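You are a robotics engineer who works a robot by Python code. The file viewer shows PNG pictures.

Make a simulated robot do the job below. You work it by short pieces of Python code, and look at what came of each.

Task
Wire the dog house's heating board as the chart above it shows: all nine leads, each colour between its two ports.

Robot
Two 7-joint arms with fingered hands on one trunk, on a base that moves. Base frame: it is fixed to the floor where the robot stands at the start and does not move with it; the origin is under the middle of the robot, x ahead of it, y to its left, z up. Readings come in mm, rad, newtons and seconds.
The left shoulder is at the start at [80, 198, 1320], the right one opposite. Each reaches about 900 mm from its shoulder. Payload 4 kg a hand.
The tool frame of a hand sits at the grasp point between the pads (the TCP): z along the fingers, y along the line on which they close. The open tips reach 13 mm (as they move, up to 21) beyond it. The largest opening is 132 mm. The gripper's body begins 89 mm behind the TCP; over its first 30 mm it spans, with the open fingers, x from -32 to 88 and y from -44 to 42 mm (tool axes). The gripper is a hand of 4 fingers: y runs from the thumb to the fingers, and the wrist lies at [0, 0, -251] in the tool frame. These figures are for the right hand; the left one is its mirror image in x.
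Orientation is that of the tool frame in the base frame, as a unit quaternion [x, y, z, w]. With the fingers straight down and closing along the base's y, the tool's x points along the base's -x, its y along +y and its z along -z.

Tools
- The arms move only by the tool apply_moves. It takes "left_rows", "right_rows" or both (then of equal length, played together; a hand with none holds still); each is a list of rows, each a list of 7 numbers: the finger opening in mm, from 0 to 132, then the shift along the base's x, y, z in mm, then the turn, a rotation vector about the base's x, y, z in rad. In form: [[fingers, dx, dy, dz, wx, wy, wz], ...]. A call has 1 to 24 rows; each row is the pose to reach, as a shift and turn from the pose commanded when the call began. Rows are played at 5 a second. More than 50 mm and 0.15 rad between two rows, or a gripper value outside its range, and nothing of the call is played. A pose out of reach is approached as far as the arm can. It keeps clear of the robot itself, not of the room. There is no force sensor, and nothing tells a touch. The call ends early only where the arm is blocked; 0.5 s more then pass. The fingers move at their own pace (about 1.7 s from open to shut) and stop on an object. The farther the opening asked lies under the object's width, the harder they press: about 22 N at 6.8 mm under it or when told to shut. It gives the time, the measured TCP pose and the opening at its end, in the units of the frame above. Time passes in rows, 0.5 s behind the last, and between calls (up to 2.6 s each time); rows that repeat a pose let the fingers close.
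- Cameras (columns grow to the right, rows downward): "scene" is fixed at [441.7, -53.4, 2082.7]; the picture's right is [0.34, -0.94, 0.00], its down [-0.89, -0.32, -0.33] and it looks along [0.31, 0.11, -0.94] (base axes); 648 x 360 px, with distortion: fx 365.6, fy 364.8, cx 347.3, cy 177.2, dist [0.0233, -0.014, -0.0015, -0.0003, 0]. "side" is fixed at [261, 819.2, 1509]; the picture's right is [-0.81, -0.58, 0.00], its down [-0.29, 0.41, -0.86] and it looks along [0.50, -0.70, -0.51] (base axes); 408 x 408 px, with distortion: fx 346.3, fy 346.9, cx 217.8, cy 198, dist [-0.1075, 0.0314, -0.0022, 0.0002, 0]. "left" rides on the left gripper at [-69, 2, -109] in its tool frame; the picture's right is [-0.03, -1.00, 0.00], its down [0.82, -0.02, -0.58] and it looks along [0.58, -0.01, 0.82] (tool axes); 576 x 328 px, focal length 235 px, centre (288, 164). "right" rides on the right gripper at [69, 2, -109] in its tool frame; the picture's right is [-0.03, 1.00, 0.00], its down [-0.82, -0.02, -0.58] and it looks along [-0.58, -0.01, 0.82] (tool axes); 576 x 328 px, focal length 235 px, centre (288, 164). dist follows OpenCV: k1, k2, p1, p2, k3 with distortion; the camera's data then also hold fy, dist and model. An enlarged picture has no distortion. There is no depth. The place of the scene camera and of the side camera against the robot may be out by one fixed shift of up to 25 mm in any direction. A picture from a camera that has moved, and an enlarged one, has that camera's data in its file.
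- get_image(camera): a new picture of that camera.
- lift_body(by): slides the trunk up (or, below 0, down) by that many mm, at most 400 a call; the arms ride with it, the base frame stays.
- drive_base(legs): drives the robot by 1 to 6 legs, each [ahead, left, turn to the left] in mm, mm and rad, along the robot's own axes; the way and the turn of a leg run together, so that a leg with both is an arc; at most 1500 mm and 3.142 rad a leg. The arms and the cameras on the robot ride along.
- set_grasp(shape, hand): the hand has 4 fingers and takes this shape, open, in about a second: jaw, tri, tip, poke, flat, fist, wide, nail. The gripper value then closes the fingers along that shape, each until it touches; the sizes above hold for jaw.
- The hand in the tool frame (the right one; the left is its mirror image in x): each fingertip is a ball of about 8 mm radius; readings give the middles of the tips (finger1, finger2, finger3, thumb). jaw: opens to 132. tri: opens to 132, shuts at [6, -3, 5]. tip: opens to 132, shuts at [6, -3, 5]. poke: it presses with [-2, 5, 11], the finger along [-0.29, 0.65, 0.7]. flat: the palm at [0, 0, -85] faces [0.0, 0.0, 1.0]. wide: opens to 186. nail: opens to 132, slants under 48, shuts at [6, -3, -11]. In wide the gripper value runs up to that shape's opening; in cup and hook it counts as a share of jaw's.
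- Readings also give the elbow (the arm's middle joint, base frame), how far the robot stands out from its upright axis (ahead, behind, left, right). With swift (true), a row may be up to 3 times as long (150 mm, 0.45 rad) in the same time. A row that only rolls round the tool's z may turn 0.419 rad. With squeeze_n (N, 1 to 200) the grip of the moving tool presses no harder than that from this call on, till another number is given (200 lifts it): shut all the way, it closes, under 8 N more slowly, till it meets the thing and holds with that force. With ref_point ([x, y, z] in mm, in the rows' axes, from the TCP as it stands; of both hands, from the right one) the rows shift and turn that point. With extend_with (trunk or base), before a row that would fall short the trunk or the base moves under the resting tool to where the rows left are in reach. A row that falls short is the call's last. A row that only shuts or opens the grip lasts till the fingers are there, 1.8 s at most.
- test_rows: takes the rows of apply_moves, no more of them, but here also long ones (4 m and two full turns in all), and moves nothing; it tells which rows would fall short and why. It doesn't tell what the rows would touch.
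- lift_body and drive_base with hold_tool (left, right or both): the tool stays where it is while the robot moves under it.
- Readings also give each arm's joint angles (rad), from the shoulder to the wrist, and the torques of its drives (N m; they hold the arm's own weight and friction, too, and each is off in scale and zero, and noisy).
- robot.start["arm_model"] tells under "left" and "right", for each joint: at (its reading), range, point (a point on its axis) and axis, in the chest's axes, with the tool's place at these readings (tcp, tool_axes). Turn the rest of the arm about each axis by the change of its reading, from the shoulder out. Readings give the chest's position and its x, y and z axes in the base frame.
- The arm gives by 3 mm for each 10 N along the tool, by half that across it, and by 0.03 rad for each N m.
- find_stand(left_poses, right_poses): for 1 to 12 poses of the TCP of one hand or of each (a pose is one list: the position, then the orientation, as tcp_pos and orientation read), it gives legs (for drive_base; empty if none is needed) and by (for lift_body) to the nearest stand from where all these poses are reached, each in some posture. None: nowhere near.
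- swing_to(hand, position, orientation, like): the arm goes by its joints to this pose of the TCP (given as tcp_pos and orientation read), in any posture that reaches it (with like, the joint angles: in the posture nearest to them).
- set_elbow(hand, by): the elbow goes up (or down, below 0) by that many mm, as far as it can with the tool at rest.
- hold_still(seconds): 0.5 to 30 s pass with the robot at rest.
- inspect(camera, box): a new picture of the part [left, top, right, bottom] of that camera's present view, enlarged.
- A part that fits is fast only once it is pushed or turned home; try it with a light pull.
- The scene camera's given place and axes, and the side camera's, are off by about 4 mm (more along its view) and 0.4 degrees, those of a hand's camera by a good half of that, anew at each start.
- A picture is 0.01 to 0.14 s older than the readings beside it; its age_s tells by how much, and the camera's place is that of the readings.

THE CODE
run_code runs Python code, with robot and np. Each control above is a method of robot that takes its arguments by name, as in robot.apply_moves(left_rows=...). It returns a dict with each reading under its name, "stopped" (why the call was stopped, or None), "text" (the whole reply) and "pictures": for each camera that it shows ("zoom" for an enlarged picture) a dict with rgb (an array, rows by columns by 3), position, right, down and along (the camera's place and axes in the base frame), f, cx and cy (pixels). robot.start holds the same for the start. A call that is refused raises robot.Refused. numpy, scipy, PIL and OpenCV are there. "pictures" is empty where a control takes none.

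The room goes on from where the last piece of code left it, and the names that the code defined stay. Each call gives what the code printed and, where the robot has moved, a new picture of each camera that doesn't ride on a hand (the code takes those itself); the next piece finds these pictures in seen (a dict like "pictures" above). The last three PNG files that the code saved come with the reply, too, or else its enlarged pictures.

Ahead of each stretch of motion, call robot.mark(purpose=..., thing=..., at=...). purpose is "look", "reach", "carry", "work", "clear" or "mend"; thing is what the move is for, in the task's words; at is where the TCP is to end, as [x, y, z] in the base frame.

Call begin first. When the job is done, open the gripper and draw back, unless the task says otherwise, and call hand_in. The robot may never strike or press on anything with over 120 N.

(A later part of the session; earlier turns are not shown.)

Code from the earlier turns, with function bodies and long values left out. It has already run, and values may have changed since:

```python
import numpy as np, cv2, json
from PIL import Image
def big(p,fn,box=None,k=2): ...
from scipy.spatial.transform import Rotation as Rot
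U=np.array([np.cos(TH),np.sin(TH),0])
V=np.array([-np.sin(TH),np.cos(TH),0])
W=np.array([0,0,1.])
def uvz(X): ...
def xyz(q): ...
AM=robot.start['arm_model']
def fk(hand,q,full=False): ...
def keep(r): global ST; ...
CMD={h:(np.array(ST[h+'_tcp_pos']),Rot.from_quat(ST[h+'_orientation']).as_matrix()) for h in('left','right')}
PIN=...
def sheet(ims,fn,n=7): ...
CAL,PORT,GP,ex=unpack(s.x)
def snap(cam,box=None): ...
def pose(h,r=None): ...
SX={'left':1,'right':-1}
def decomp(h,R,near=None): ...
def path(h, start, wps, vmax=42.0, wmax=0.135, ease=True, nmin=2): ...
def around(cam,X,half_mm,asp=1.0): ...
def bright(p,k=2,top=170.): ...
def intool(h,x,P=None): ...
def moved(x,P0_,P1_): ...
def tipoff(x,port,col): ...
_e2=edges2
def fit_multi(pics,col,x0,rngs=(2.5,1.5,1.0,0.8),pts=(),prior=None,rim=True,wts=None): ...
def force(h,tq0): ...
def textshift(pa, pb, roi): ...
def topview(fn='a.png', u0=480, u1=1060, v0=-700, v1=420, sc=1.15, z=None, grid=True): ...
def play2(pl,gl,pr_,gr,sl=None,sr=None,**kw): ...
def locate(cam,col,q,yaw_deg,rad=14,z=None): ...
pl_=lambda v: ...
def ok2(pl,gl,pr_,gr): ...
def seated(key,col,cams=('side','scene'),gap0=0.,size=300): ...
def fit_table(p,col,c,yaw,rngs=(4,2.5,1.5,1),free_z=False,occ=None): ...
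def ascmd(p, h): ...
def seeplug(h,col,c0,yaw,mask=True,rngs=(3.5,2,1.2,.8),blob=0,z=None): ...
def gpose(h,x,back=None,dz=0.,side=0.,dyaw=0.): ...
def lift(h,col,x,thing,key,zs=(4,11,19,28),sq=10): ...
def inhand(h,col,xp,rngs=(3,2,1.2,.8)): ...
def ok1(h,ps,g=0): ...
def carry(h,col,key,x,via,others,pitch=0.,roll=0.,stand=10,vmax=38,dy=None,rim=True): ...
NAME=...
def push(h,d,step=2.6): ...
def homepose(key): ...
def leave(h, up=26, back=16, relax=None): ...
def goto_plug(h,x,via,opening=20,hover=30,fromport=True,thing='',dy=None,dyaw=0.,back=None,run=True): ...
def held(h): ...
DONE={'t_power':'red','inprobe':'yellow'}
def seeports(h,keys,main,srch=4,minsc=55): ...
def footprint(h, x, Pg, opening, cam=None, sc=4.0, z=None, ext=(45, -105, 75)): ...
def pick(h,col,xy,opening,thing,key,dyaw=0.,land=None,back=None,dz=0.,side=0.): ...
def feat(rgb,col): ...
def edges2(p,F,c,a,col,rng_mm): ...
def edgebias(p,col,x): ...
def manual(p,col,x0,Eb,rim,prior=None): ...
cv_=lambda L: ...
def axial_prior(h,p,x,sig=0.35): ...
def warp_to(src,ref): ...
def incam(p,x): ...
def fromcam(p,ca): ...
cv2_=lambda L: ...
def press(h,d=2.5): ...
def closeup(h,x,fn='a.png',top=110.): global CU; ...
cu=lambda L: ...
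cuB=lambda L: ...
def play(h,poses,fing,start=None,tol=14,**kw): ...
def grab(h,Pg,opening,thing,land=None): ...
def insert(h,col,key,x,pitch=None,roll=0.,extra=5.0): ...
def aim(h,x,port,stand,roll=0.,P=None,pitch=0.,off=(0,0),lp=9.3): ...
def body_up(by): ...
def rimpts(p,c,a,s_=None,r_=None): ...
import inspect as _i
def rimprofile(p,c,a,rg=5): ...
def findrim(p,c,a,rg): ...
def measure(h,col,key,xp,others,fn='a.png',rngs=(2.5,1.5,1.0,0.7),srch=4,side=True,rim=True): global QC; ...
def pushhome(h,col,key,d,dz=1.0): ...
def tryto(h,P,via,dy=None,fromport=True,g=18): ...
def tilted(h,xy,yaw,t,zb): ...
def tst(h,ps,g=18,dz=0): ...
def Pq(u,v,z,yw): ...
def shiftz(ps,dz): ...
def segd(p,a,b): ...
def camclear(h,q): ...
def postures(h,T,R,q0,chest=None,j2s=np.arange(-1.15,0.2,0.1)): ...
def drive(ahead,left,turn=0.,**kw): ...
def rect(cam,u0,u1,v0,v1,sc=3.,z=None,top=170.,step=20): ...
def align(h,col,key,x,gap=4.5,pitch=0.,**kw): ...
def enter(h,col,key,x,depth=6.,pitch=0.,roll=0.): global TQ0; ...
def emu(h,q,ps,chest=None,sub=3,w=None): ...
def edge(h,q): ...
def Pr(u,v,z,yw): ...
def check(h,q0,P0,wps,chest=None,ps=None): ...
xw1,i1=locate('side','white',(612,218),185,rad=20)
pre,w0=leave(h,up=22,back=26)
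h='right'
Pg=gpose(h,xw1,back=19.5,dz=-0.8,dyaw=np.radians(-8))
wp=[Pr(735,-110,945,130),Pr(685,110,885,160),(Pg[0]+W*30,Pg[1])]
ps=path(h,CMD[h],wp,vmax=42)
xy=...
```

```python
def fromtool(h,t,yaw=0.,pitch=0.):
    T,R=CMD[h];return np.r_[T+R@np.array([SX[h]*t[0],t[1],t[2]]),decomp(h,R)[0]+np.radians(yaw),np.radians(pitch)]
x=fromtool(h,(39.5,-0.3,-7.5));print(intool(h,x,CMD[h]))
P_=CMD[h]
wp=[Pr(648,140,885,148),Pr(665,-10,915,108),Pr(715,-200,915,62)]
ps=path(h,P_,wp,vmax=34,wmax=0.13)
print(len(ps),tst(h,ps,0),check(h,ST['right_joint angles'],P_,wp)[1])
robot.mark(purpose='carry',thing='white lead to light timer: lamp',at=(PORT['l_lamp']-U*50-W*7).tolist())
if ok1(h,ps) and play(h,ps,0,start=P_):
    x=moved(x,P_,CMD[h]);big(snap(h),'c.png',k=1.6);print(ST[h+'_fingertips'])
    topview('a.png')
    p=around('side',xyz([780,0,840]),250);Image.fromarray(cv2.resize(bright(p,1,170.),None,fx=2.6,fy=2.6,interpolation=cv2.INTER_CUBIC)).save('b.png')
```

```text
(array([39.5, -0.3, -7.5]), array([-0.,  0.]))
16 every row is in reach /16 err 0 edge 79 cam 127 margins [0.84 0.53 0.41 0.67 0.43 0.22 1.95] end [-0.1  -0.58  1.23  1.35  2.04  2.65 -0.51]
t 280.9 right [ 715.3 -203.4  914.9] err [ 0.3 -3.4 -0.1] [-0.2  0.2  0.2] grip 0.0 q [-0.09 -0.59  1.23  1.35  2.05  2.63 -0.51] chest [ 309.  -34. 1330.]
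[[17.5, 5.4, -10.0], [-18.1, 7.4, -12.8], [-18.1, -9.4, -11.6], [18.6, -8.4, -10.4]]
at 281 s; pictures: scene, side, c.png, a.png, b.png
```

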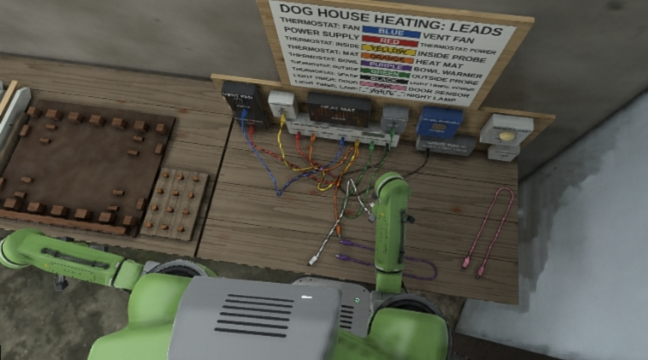

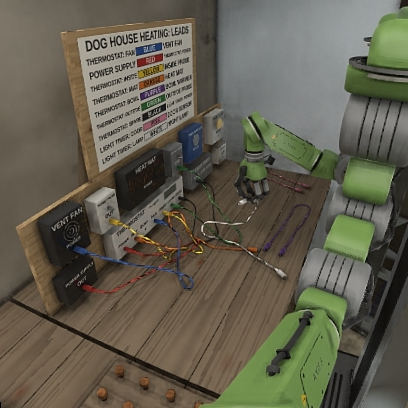

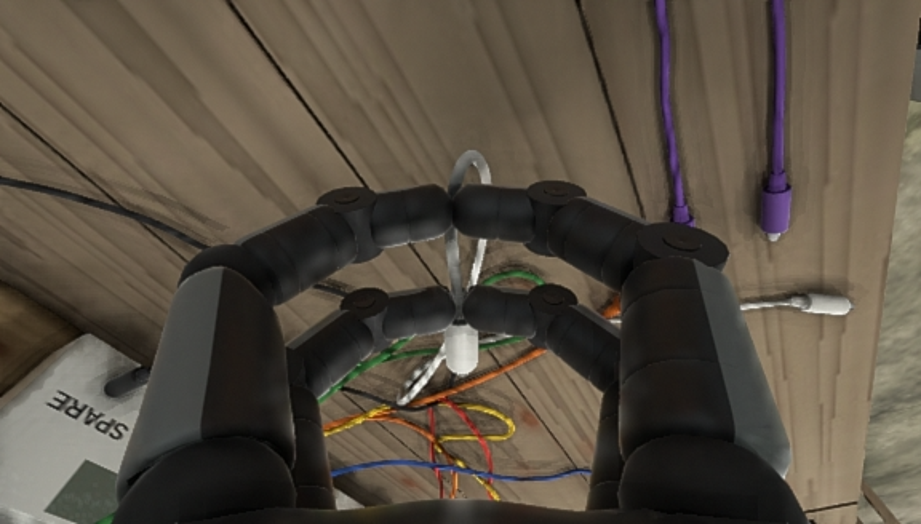

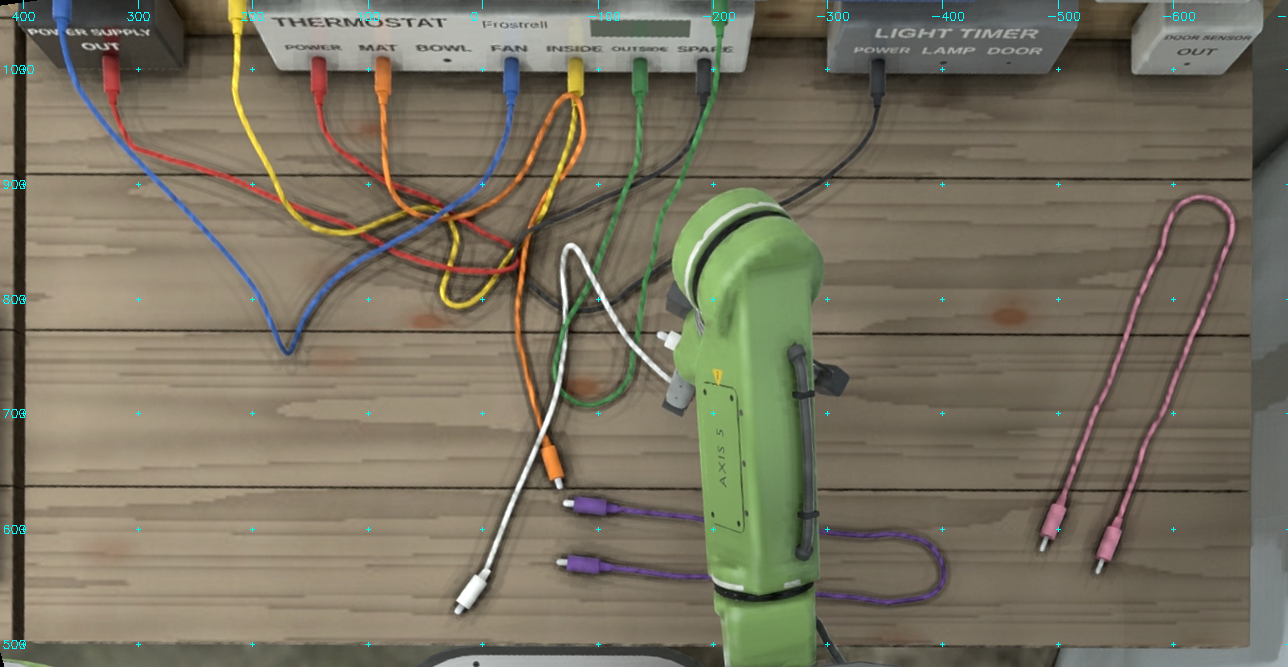

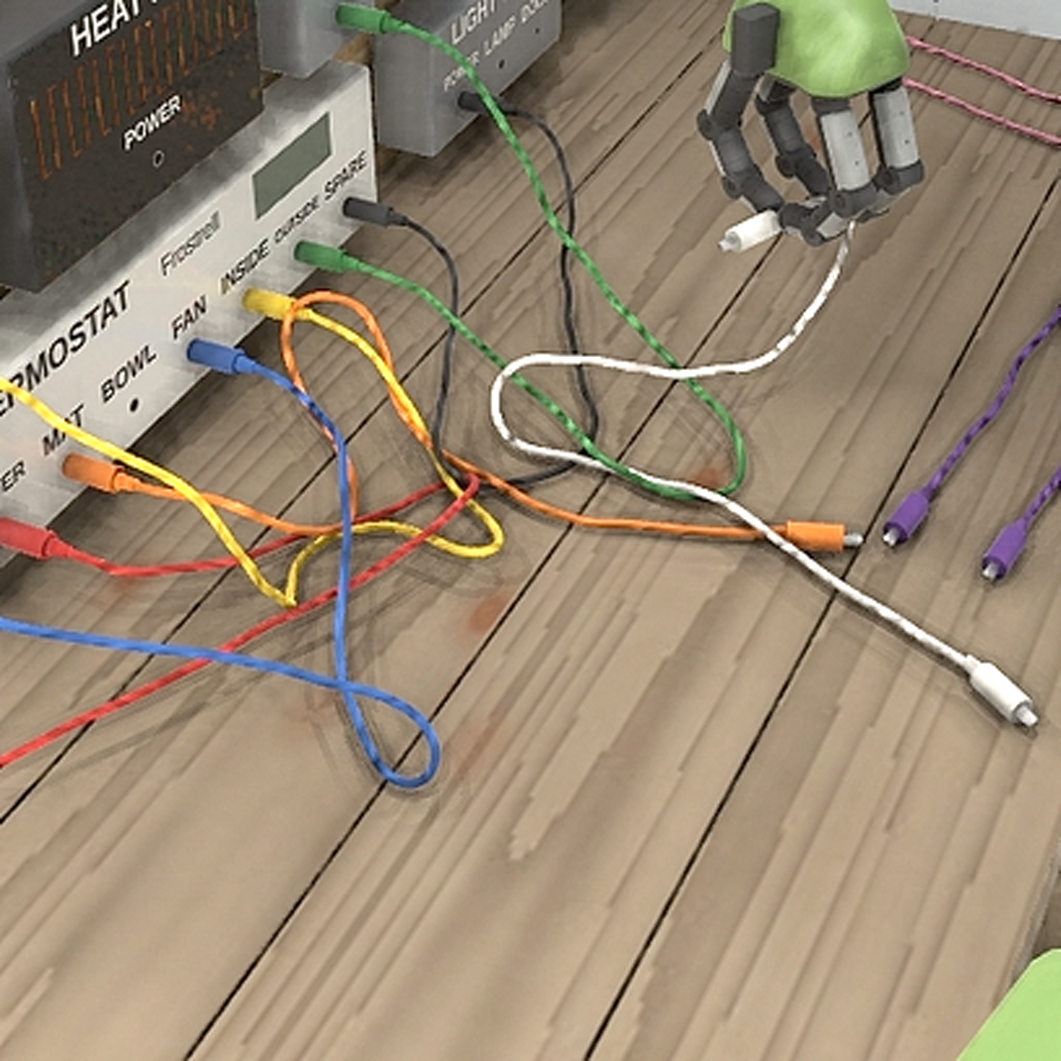

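```python
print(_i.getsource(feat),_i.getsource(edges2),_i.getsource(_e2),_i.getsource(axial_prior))
P_=CMD[h];Tn,Rn=aim(h,x,PORT['l_lamp'],9.3+11)
print(check(h,ST['right_joint angles'],P_,[Pr(820,-340,893,22),(Tn,Rn),(Tn+U*26,Rn)])[1])
xm=carry(h,'white','l_lamp',x,[(820,-340,893,22)],['l_lamp'],pitch=0.,stand=11,vmax=32)
```

```text
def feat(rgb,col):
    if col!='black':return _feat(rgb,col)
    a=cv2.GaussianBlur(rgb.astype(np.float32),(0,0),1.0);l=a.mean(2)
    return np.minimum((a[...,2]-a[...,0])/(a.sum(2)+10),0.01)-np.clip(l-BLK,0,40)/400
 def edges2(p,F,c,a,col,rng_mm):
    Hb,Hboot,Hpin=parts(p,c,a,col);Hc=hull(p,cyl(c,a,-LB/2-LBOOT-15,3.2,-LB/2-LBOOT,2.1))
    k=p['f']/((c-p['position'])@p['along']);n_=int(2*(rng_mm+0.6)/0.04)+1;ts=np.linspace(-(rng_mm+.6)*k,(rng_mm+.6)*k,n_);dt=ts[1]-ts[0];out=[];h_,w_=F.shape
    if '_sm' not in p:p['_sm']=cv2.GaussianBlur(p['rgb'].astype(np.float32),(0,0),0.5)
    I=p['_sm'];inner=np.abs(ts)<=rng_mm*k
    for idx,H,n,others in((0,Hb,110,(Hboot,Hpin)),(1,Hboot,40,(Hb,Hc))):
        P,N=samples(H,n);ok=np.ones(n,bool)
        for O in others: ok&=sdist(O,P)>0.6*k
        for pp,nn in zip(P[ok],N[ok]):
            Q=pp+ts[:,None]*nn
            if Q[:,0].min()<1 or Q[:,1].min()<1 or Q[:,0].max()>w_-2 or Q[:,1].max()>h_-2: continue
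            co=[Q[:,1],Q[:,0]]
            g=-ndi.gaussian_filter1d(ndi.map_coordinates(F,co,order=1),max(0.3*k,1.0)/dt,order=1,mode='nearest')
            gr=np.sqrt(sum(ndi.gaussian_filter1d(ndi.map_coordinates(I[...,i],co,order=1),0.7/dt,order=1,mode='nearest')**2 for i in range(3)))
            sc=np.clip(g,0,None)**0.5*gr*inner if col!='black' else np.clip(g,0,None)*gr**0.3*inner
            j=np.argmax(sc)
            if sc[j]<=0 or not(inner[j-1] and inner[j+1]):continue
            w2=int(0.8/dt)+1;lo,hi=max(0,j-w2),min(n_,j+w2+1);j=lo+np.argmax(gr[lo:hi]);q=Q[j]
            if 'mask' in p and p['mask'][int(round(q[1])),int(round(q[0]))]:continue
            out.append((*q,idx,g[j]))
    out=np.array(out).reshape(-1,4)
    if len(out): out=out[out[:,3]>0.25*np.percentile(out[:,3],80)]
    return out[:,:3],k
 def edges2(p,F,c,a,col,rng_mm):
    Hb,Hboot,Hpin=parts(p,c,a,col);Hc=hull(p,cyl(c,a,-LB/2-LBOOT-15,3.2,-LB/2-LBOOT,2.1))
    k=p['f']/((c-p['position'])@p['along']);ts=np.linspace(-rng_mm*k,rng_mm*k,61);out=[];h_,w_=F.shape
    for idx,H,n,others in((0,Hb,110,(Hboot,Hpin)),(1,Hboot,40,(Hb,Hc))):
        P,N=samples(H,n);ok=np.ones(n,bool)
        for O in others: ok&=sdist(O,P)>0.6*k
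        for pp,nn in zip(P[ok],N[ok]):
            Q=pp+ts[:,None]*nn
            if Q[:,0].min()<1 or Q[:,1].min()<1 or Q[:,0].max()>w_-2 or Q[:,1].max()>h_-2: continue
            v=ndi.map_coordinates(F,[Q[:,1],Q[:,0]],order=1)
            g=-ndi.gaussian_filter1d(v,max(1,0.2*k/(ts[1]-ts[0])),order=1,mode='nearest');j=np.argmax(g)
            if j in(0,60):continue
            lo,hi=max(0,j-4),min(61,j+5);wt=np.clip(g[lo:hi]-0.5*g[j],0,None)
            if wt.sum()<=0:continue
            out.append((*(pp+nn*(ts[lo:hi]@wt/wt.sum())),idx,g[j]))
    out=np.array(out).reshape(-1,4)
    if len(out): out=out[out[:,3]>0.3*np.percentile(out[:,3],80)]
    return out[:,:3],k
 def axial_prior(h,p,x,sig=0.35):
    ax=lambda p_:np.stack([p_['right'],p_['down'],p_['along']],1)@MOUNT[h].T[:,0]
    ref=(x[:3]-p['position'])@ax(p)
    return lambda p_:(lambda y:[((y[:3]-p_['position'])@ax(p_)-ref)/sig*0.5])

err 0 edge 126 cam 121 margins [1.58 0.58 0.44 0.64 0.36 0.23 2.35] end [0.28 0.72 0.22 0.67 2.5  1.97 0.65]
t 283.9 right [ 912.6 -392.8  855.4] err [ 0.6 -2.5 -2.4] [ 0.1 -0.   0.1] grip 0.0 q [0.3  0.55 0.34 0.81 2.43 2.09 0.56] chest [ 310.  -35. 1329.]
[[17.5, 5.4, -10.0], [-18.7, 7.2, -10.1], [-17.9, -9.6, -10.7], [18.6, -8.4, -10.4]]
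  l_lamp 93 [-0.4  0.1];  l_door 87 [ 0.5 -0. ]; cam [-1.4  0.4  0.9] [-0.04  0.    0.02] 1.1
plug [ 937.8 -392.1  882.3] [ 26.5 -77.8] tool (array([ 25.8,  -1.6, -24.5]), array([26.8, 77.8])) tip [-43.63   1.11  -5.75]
at 284 s; pictures: scene, side, a.png
```

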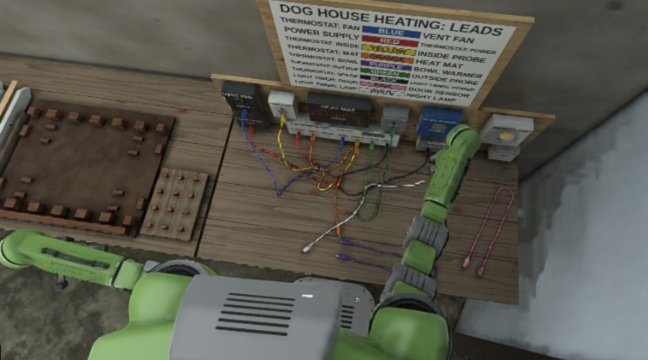

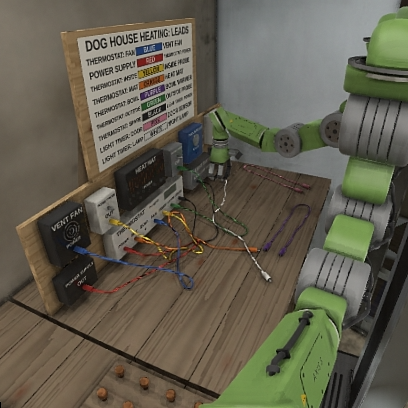

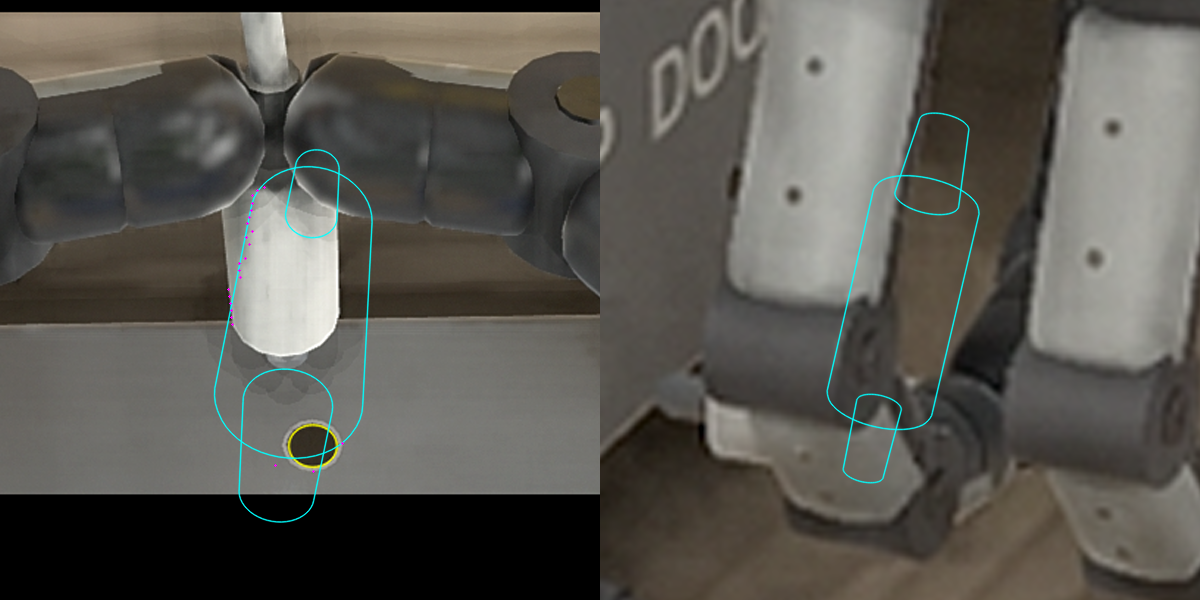

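```python
def frommeas(h,t,yaw=0.,pitch=0.):
    T,R=pose(h);return np.r_[T+R@np.array([SX[h]*t[0],t[1],t[2]]),decomp(h,R)[0]+np.radians(yaw),np.radians(pitch)]
x0=frommeas(h,(38,-0.3,-7.5));x0[:3]+=xyz([-1.4,0.4,0.9])
xm,qc,dcam=measure(h,'white','l_lamp',x0,['l_lamp'],rngs=(2,1.2,0.8,0.6))
```

```text
  l_lamp 96 [-0.4  0.1];  l_door 95 [ 0.6 -0. ]; cam [-1.5  0.4  1. ] [-0.05  0.    0.01] 1.2
plug [ 948.9 -394.2  863.1] [ 0.7 -1. ] tool (array([36.9, -3.7, -5.3]), array([1., 1.])) tip [-13.6   -2.92  -2.58]
at 284 s; pictures: a.png
```

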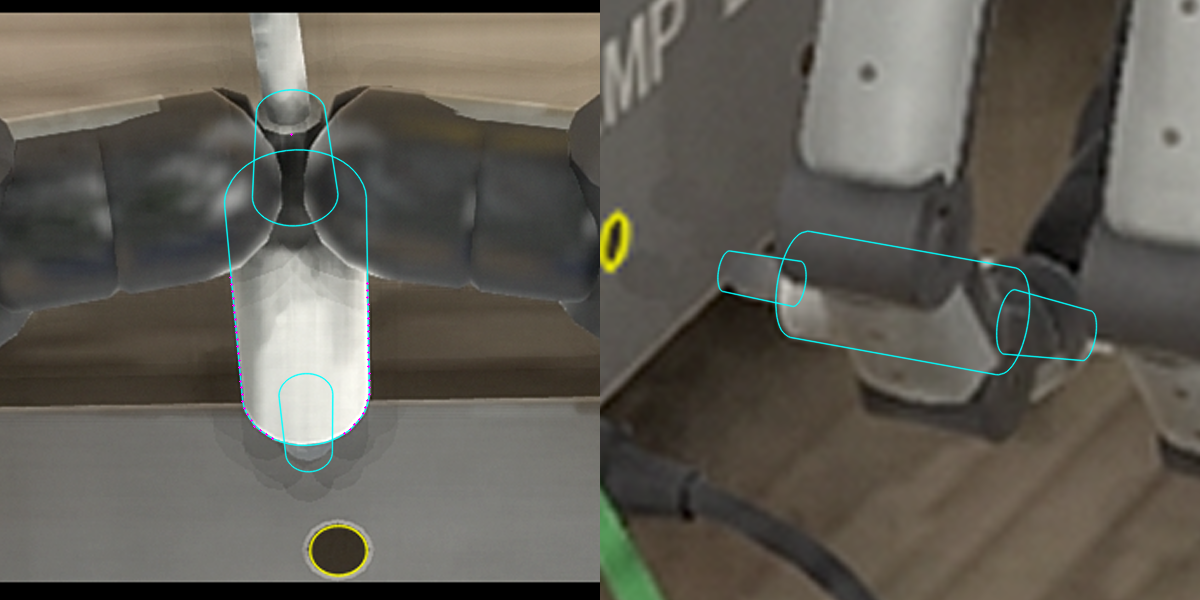

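```python
def align(h,col,key,x,gap=4.5,pitch=0.,less=0.,**kw):
    P_=CMD[h];M_=pose(h);xx=x.copy();xx[:3]+=V*less;Pn=aim(h,xx,PORT[key],PIN[col][0]+gap,pitch=pitch)
    robot.mark(purpose='work',thing=col+' plug into '+NAME[key],at=aim(h,x,PORT[key],0,pitch=pitch)[0].tolist())
    play(h,path(h,P_,[Pn],vmax=5,wmax=0.04,ease=False),0,start=P_)
    x1=moved(x,P_,CMD[h]);x2=moved(x,M_,pose(h));x1[:3]=(x1[:3]+x2[:3])/2
    return measure(h,col,key,x1,[key],fn='b.png',**kw)[0]
xm2=align(h,'white','l_lamp',xm,less=0.7,rngs=(2,1.2,.8,.6))
t=tipoff(xm2,PORT['l_lamp'],'white')
if np.abs(t[1:]).max()<1.3 and abs(xm2[4])<0.06:print(insert(h,'white','l_lamp',xm2,pitch=0.))
```

```text
t 284.9 right [ 920.1 -390.   858.7] err [-1.1 -2.9 -0.7] [-0.1  0.3  0.1] grip 0.0 q [0.29 0.57 0.31 0.8  2.45 2.06 0.61] chest [ 310.  -35. 1329.]
  l_lamp 87 [0.3 0.9];  l_door 70 [1.3 1.1]; cam [-1.4 -0.1  0.4] [ 0.01  0.06 -0.09] 0.9
plug [ 957.6 -391.6  865.5] [-0.4 -0.3] tool (array([36.5, -3.7, -5.5]), array([0.9, 1.3])) tip [-4.89 -0.72  0.04]
t 286.3 right [ 929.  -389.8  858.9] err [-0.2 -3.3 -0.1] [ 0.1 -0.1 -0. ] grip 0.0 q [0.28 0.61 0.29 0.78 2.48 2.03 0.63] chest [ 309.  -35. 1329.]
[[17.5, 5.4, -10.0], [-18.7, 7.2, -10.1], [-17.9, -9.6, -10.7], [18.6, -8.4, -10.4]] force [2.3 0.1 0.3]
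t 287.6 right [ 935.3 -388.8  857.4] err [-5.2 -2.3 -2.6] [ 0.2  0.3 -0. ] grip 0.0 q [0.28 0.68 0.24 0.72 2.5  1.98 0.66] chest [ 307.  -35. 1330.]
force [10.7 -0.7  0.6]
True
at 288 s; pictures: scene, side, b.png, a.png
```

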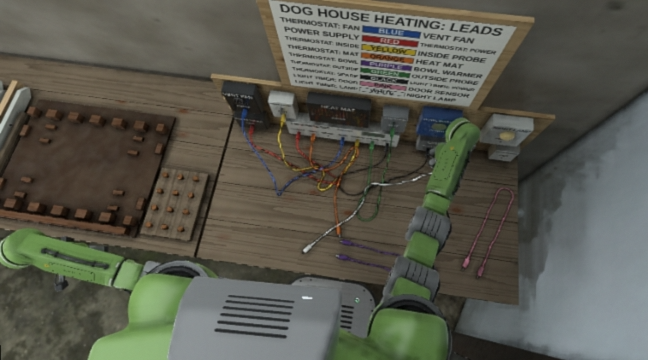

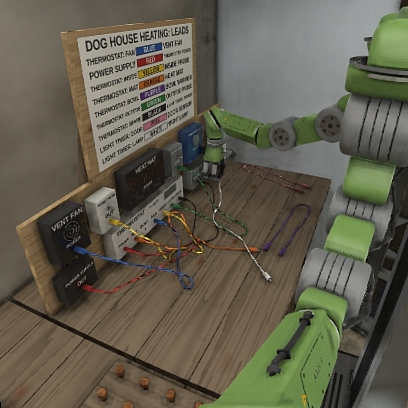

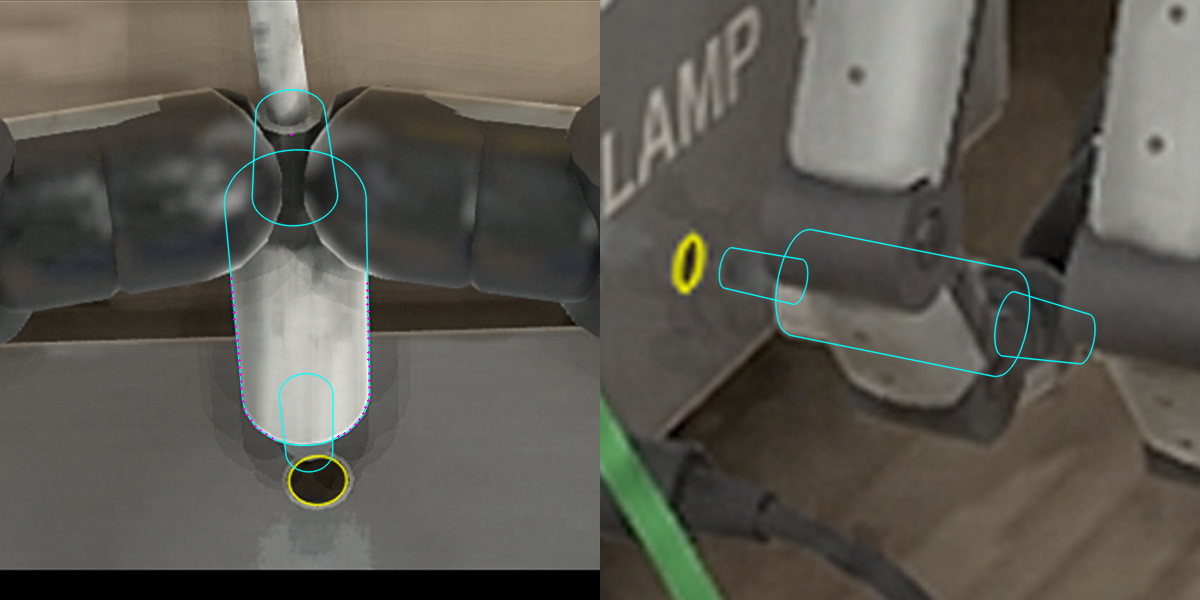

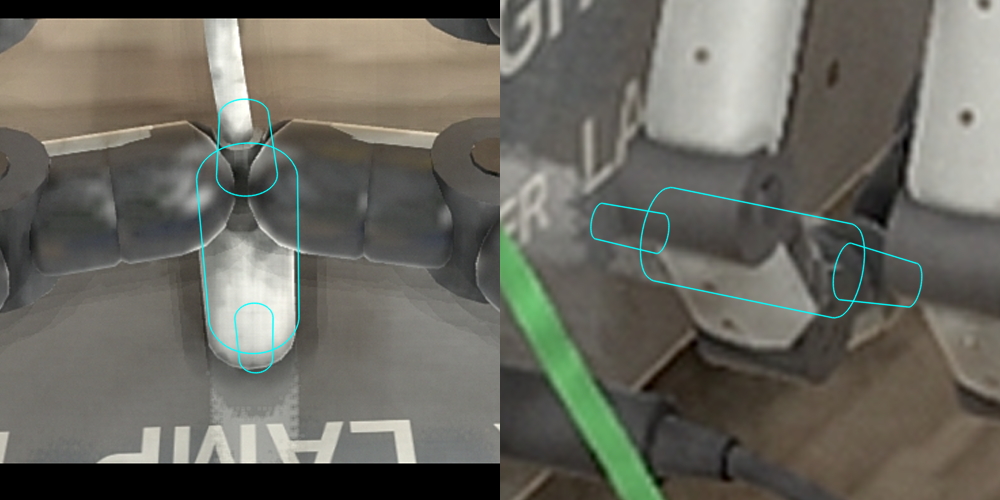

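```python
pa,pb=press(h,2.0)
DONE['l_lamp']='white'
topview('a.png')
xp1,i1=locate('scene','pink',(606,-494),158,rad=15);xp2,i2=locate('scene','pink',(586.5,-543),158,rad=15);sheet([i1,i2],'b.png')
Pg=gpose(h,xp1,back=19.5,dz=-0.5)
q0=ST['right_joint angles']
for nm,P,qq in(('out',Pr(870,-395,890,0),q0),('hover58',(Pg[0]+W*58,Pg[1]),[0.8,-0.3,1,1,2.4,2.1,-2.6]),('grip',Pg,[0.8,-0.3,1,1,2.4,2.1,-2.6])):
    print(nm)
    for o in postures(h,*P,qq,j2s=np.arange(-0.5,1.3,0.1)):print('   ',o,edge(h,np.array(o[0])),round(fk(h,np.array(o[0]),True)[2][3][2]))
```

```text
t 288.1 right [ 935.3 -388.6  857.4] err [-7.2 -2.1 -2.6] [ 0.1  0.2 -0. ] grip 0.0 q [0.28 0.69 0.23 0.71 2.5  1.97 0.67] chest [ 304.  -34. 1330.]
[[17.5, 5.4, -10.0], [-18.2, 7.4, -12.1], [-18.7, -8.3, -12.2], [18.6, -8.4, -10.4]] force [15.6 -0.1 -1.3]
panel moved mm 0.0 (np.int64(-1), np.int64(0), np.float32(0.9908983))
scene pink [ 606.  -494.4  826.4] 158.1 rms 0.07 111
scene pink [ 586.5 -542.7  826.4] 158.0 rms 0.07 110
out
    ([0.32, 0.3, 0.67, 0.83, 2.32, 2.27, 0.43], 125, -13) (142, 125) -225
    ([0.32, 0.4, 0.41, 1.06, 2.24, 2.39, 0.35], 118, -17) (147, 140) -244
    ([0.32, 0.5, 0.18, 1.23, 2.19, 2.46, 0.3], 114, -19) (152, 155) -255
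    ([0.32, 0.6, -0.04, 1.36, 2.16, 2.49, 0.27], 112, -20) (156, 168) -261
    ([0.32, 0.7, -0.24, 1.47, 2.16, 2.5, 0.26], 112, -21) (160, 181) -263
    ([0.32, 0.8, -0.43, 1.55, 2.17, 2.49, 0.28], 113, -20) (164, 193) -260
hover58
    ([0.81, -0.5, 1.37, 0.89, 2.36, 2.21, -2.79], 158, -11) (57, 23) -228
    ([0.81, -0.4, 1.14, 1.11, 2.26, 2.36, -2.88], 158, -16) (68, 33) -254
    ([0.81, -0.3, 0.93, 1.29, 2.17, 2.49, -2.98], 158, -20) (79, 44) -275
grip
    ([0.81, -0.5, 1.39, 0.68, 2.52, 1.91, -2.62], 158, 0) (57, 23) -225
    ([0.81, -0.4, 1.1, 0.98, 2.44, 2.08, -2.71], 158, -6) (68, 33) -260
    ([0.81, -0.3, 0.87, 1.19, 2.37, 2.19, -2.78], 158, -11) (79, 44) -282
    ([0.81, -0.2, 0.65, 1.36, 2.31, 2.28, -2.84], 158, -14) (91, 55) -300
    ([0.81, -0.1, 0.45, 1.5, 2.26, 2.36, -2.89], 158, -16) (103, 67) -312
    ([0.81, -0.0, 0.25, 1.64, 2.22, 2.41, -2.93], 158, -18) (115, 78) -322
    ([0.81, 0.1, 0.05, 1.75, 2.19, 2.45, -2.95], 158, -19) (127, 90) -328
    ([0.81, 0.2, -0.15, 1.86, 2.18, 2.47, -2.97], 158, -20) (139, 101) -330
    ([0.81, 0.3, -0.35, 1.96, 2.18, 2.47, -2.97], 158, -20) (151, 113) -330
at 288 s; pictures: scene, side, a.png, b.png
```

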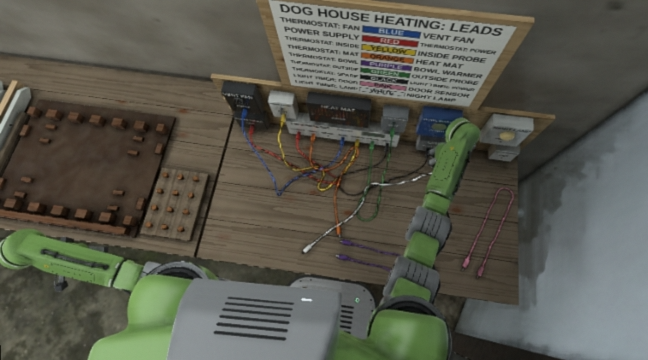

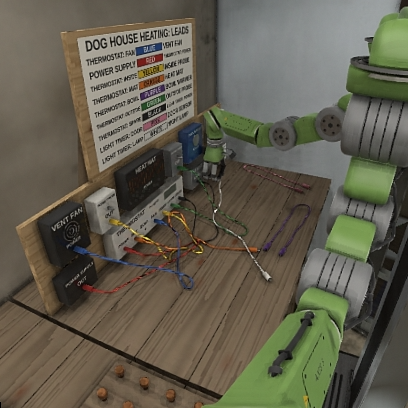

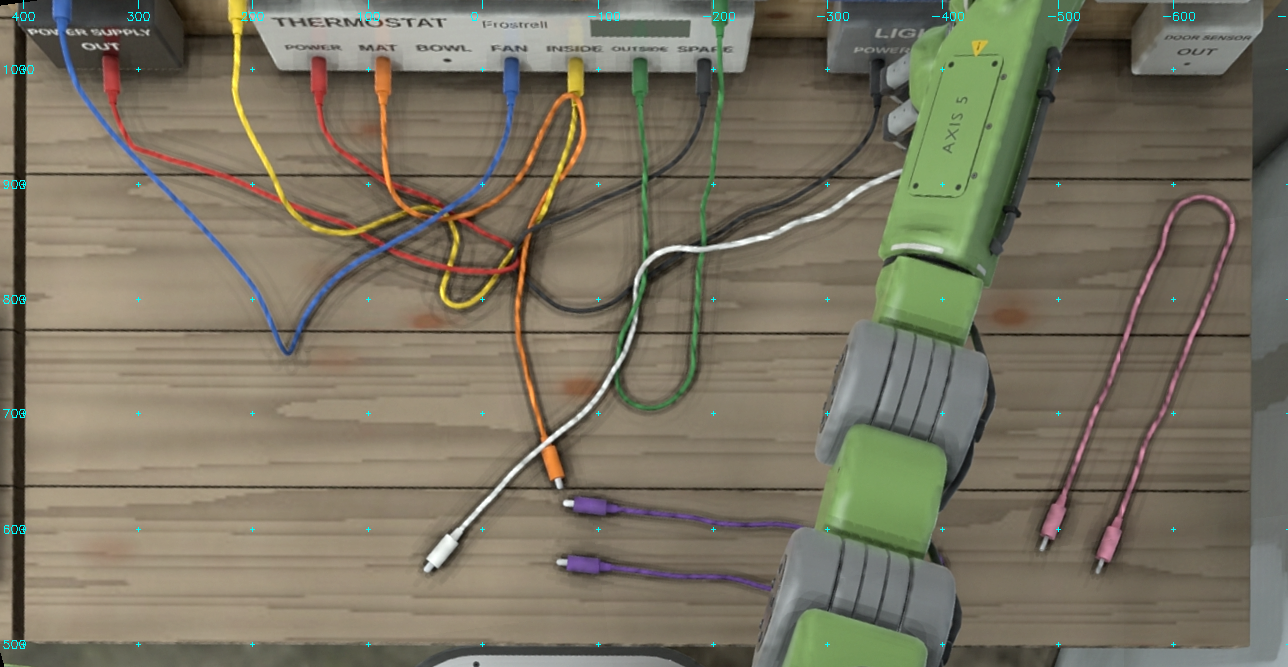

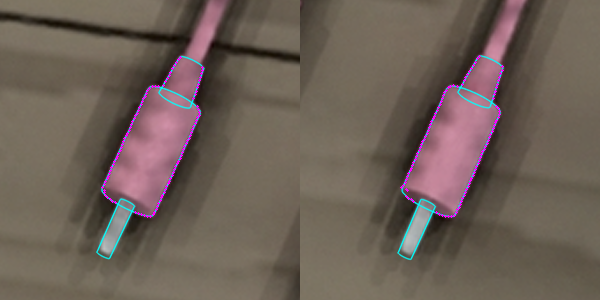

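```python
ch=xyz([309,-35,1330]);Cx=np.array(ST['chest axes']).T
pre,w0=leave(h,up=26,back=22);wpo=[w0,Pr(872,-398,892,6)]
qo,s=check(h,ST['right_joint angles'],CMD[h],wpo,ch);print(s)
for j2 in(0.0,0.1,0.2):
    Ph=Pr(655,-512,876,135);ps_=postures(h,*Ph,[0.8,j2,0.3,1.6,2.1,2.6,-2.7],chest=ch,j2s=[j2])
    if not ps_:print(j2,'none');continue
    qh=np.array(ps_[0][0]);print(j2,qh)
    print('  swing',[(uvz(ch+Cx@fk(h,q)[0]).round().astype(int).tolist(),edge(h,q)[0],round(camclear(h,q)[0])) for q in np.linspace(qo,qh,6)])
    Pg=gpose(h,xp1,back=19.5,dz=-0.5,dyaw=np.radians(-7))
    q,s=check(h,qh,Ph,[(Pg[0]+W*28,Pg[1]),Pg],ch);print('  pink1',s)
    q,s=check(h,q,Pg,[(Pg[0]+W*28,Pg[1]),Pr(700,-495,868,118),Pr(800,-462,878,55),Pr(890,-445,860,0),Pr(940,-445,860,0)],ch);print('  l_door',s)
    Pg2=gpose(h,xp2,back=19.5,dz=-0.5,dyaw=np.radians(-7))
    q,s=check(h,q,Pr(940,-445,860,0),[Pr(915,-445,886,0),Pr(840,-470,885,35),Pr(720,-530,865,100),(Pg2[0]+W*28,Pg2[1]),Pg2],ch);print('  pink2',s)
```

```text
err 0 edge 144 cam 123 margins [1.54 1.48 0.71 0.7  0.38 0.53 2.35] end [0.32 0.33 0.57 0.94 2.28 2.34 0.27]
0.0 [ 0.8   0.    0.4   1.64  1.92  2.78 -2.81]
  swing [([872, -398, 892], 144, 123), ([832, -436, 886], 140, 135), ([789, -466, 881], 136, 148), ([745, -488, 878], 130, 156), ([700, -504, 877], 123, 158), ([656, -512, 877], 115, 158)]
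  pink1 err 0 edge 112 cam 158 margins [1.04 1.13 0.67 0.89 0.65 0.11 0.04] end [ 0.83  0.01  0.21  1.67  2.21  2.42 -2.82]
  l_door err 0 edge 114 cam 127 margins [1.04 1.14 0.21 0.75 0.33 0.15 0.07] end [ 0.36  1.02 -0.24  0.78  2.53  1.9   0.6 ]
  pink2 err 0 edge 126 cam 127 margins [0.92 1.18 0.22 0.82 0.37 0.23 0.  ] end [ 0.95  0.09  0.2   1.58  2.24  2.39 -2.92]
0.1 none
0.2 none
at 288 s; pictures: none, as the robot has not moved
```

```python
Ph=Pr(658,-512,876,128);qh=np.array(postures(h,*Ph,[0.8,-0.08,0.5,1.6,2.1,2.6,-2.7],chest=ch,j2s=[-0.08])[0][0])
Pg=gpose(h,xp1,back=19.5,dz=-0.5,dyaw=np.radians(-9))
q,s=check(h,qh,Ph,[(Pg[0]+W*25,Pg[1]),Pg],ch);print(qh,s)
ps=pre+path(h,pre[-1],wpo,vmax=30)
robot.mark(purpose='clear',thing='white plug just seated',at=wpo[-1][0].tolist())
if play(h,ps,18,start=CMD[h]):
    robot.mark(purpose='reach',thing='pink lead, first plug',at=Pg[0].tolist())
    try:
        r=keep(robot.swing_to(hand=h,position=Ph[0].tolist(),orientation=Rot.from_matrix(Ph[1]).as_quat().tolist(),like=qh.tolist()))
        CMD[h]=Ph;print(r['stopped'],r['t'],uvz(pose(h)[0]).round(1),r['right_joint angles'],uvz(r['chest position']).round())
        if not r['stopped'] and np.linalg.norm(pose(h)[0]-Ph[0])<8:
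            q,s=check(h,r['right_joint angles'],Ph,[(Pg[0]+W*25,Pg[1]),Pg]);print(s)
    except robot.Refused as e:print('refused',e)
    sheet(seated('l_lamp','white'),'b.png')
```

```text
[ 0.8  -0.08  0.56  1.52  2.01  2.68 -2.6 ] err 0 edge 100 cam 158 margins [1.04 1.03 0.87 1.03 0.61 0.2  0.16] end [ 0.83 -0.09  0.42  1.54  2.25  2.37 -2.75]
t 289.9 right [ 871.3 -401.2  892.6] err [-0.7 -3.2  0.6] [-0.1 -0.1  0.1] grip 18.1 q [0.33 0.32 0.58 0.95 2.27 2.34 0.26] chest [ 309.  -35. 1330.]
None 293.1 [ 658.3 -511.8  876.5] [0.796, -0.389, 1.211, 1.014, 2.288, 2.314, -2.314] [ 308.  -36. 1325.]
err 0 edge 63 cam 158 margins [1.04 0.71 0.44 0.96 0.44 0.56 0.39] end [ 0.83 -0.41  1.11  1.    2.43  2.1  -2.57]
l_lamp white [('side', np.float64(-0.6), [-0.7, 0.1], 91), ('scene', np.float64(-0.7), [-0.4, 0.4], 96)]
at 293 s; pictures: scene, side, b.png
```

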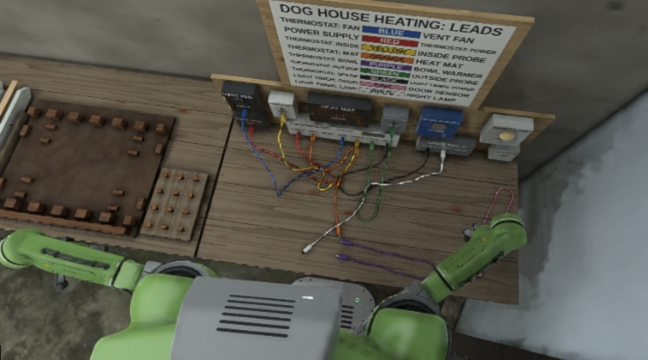

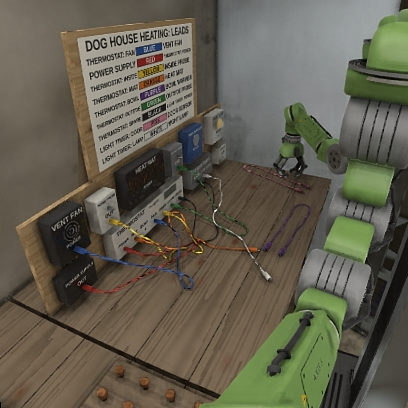

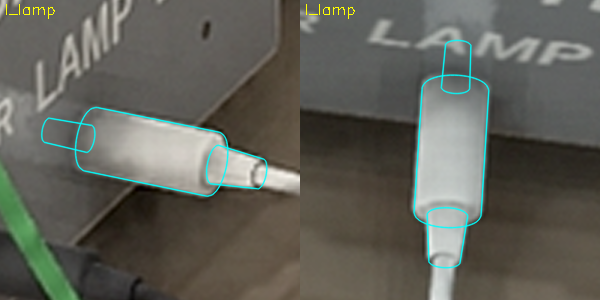

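```python
print([l for l in ST['text'].split('\n') if 'allow' in l])
Pg=gpose(h,xp1,back=19.5,dz=-0.5,dyaw=np.radians(-4))
ps=path(h,CMD[h],[(Pg[0]+W*27,Pg[1])],vmax=16,wmax=0.13)
if ok1(h,ps+[Pg],18) and play(h,ps,18,start=CMD[h]):
    xy,im=seeplug(h,'pink',xp1[:3],xp1[3])
    fp=footprint(h,xy,gpose(h,xy,dyaw=np.radians(-2)),17)
    sheet([cv2.resize(im,(600,600)),fp],'a.png');print([l for l in ST['text'].split('\n') if 'allow' in l])
```

```text
[]
t 294.5 right [ 639.8 -510.6  844.6] err [-0.5 -1.   0.2] [ 0.2 -0.1 -0. ] grip 18.1 q [ 0.83 -0.45  1.21  1.    2.38  2.18 -2.71] chest [ 308.  -36. 1325.]
right pink [ 606.2 -493.4  826.6] [158.   0.] res 0.04 99 tool (array([37.7,  0.4, 17.8]), array([ 4., -0.]))
["right joints allow a turn about the tool's z of: [6.109, -0.349]"]
at 295 s; pictures: scene, side, a.png
```

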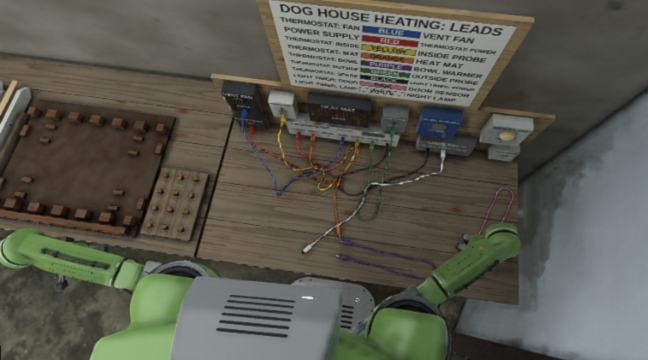

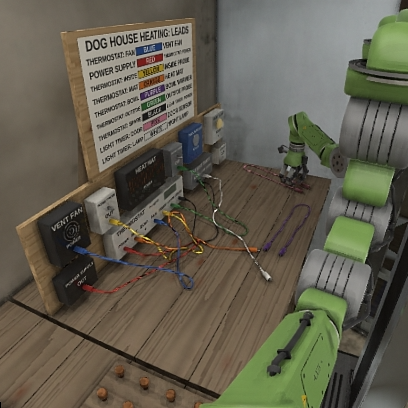

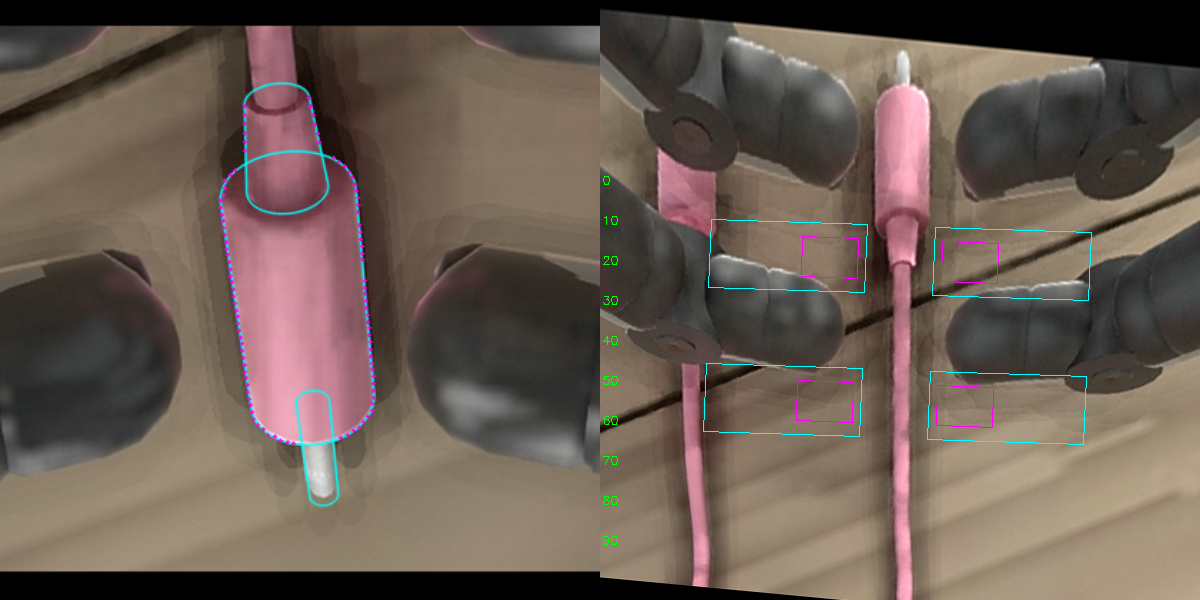

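```python
x=pick(h,'pink',xy,17,'pink lead, first plug','l_door',dyaw=-1,back=19.5,dz=-0.7)
if x is not None:
    import shutil;shutil.copy('a.png','c.png')
    t=intool(h,x,CMD[h])
    if abs(t[1][1])<6 and abs(t[1][0])<6:
        Tn,Rn=aim(h,x,PORT['l_door'],14+10)
        print(check(h,ST['right_joint angles'],CMD[h],[Pr(695,-492,872,116),Pr(795,-460,880,52),(Tn,Rn),(Tn+U*30,Rn)])[1])
        xm=carry(h,'pink','l_door',x,[(695,-492,872,116),(795,-460,880,52)],['l_door'],pitch=0.,vmax=32)
```

```text
t 297.3 right [ 640.8 -508.1  817.4] err [-0.  -0.3  0.2] [-0.1  0.1 -0.3] grip 0.1 q [ 0.82 -0.43  1.13  0.99  2.43  2.09 -2.7 ] chest [ 308.  -36. 1325.]
[[18.3, 6.1, -10.0], [-17.7, 9.6, -10.1], [-18.1, -8.9, -11.1], [18.8, -8.5, -10.4]]
right pink [ 605.8 -493.1  826.5] [157.7  -0. ] res 0.04 61 tool (array([38. ,  0.2, -9.3]), array([0.7, 0. ]))
t 298.5 right [ 639.8 -506.8  845.7] err [-1.   0.9  0.5] [-0.1  0.  -0.3] grip 0.1 q [ 0.82 -0.46  1.22  1.    2.38  2.18 -2.75] chest [ 308.  -36. 1325.]
[[18.3, 6.1, -10.0], [-17.9, 8.4, -10.6], [-18.1, -8.9, -11.1], [18.8, -8.5, -10.4]]
in hand (array([38.3,  0.2, -7.6]), array([1., 2.])) [158.  -2.] 58
err 0 edge 63 cam 134 margins [1.06 0.71 0.45 0.6  0.31 0.48 0.32] end [0.37 0.81 0.13 0.64 2.55 1.88 0.62]
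t 304.9 right [ 909.3 -444.5  856.1] err [-0.2  0.6 -0.3] [ 0.2  0.1 -0. ] grip 0.1 q [0.39 0.6  0.27 0.82 2.48 2.04 0.52] chest [ 308.  -36. 1326.]
[[18.3, 6.1, -10.0], [-17.9, 8.4, -10.6], [-18.1, -8.9, -11.1], [18.8, -8.5, -10.4]]
  l_door 96 [-1.4  1.2]; cam [-0.4  1.  -0.6] [0.06 0.08 0.1 ] 0.1
plug [ 947.7 -446.2  862.9] [-0.3 -2.6] tool (array([38.3, -0.2, -5.1]), array([0.9, 4.6])) tip [-9.93 -0.35 -3.72]
both [ 947.3 -446.2  863.2] [-0.3 -2.9] tool (array([38. , -0.2, -5.4]), array([1. , 4.9])) tip [-10.32  -0.32  -3.58] 11
at 305 s; pictures: scene, side, b.png, c.png, a.png
```

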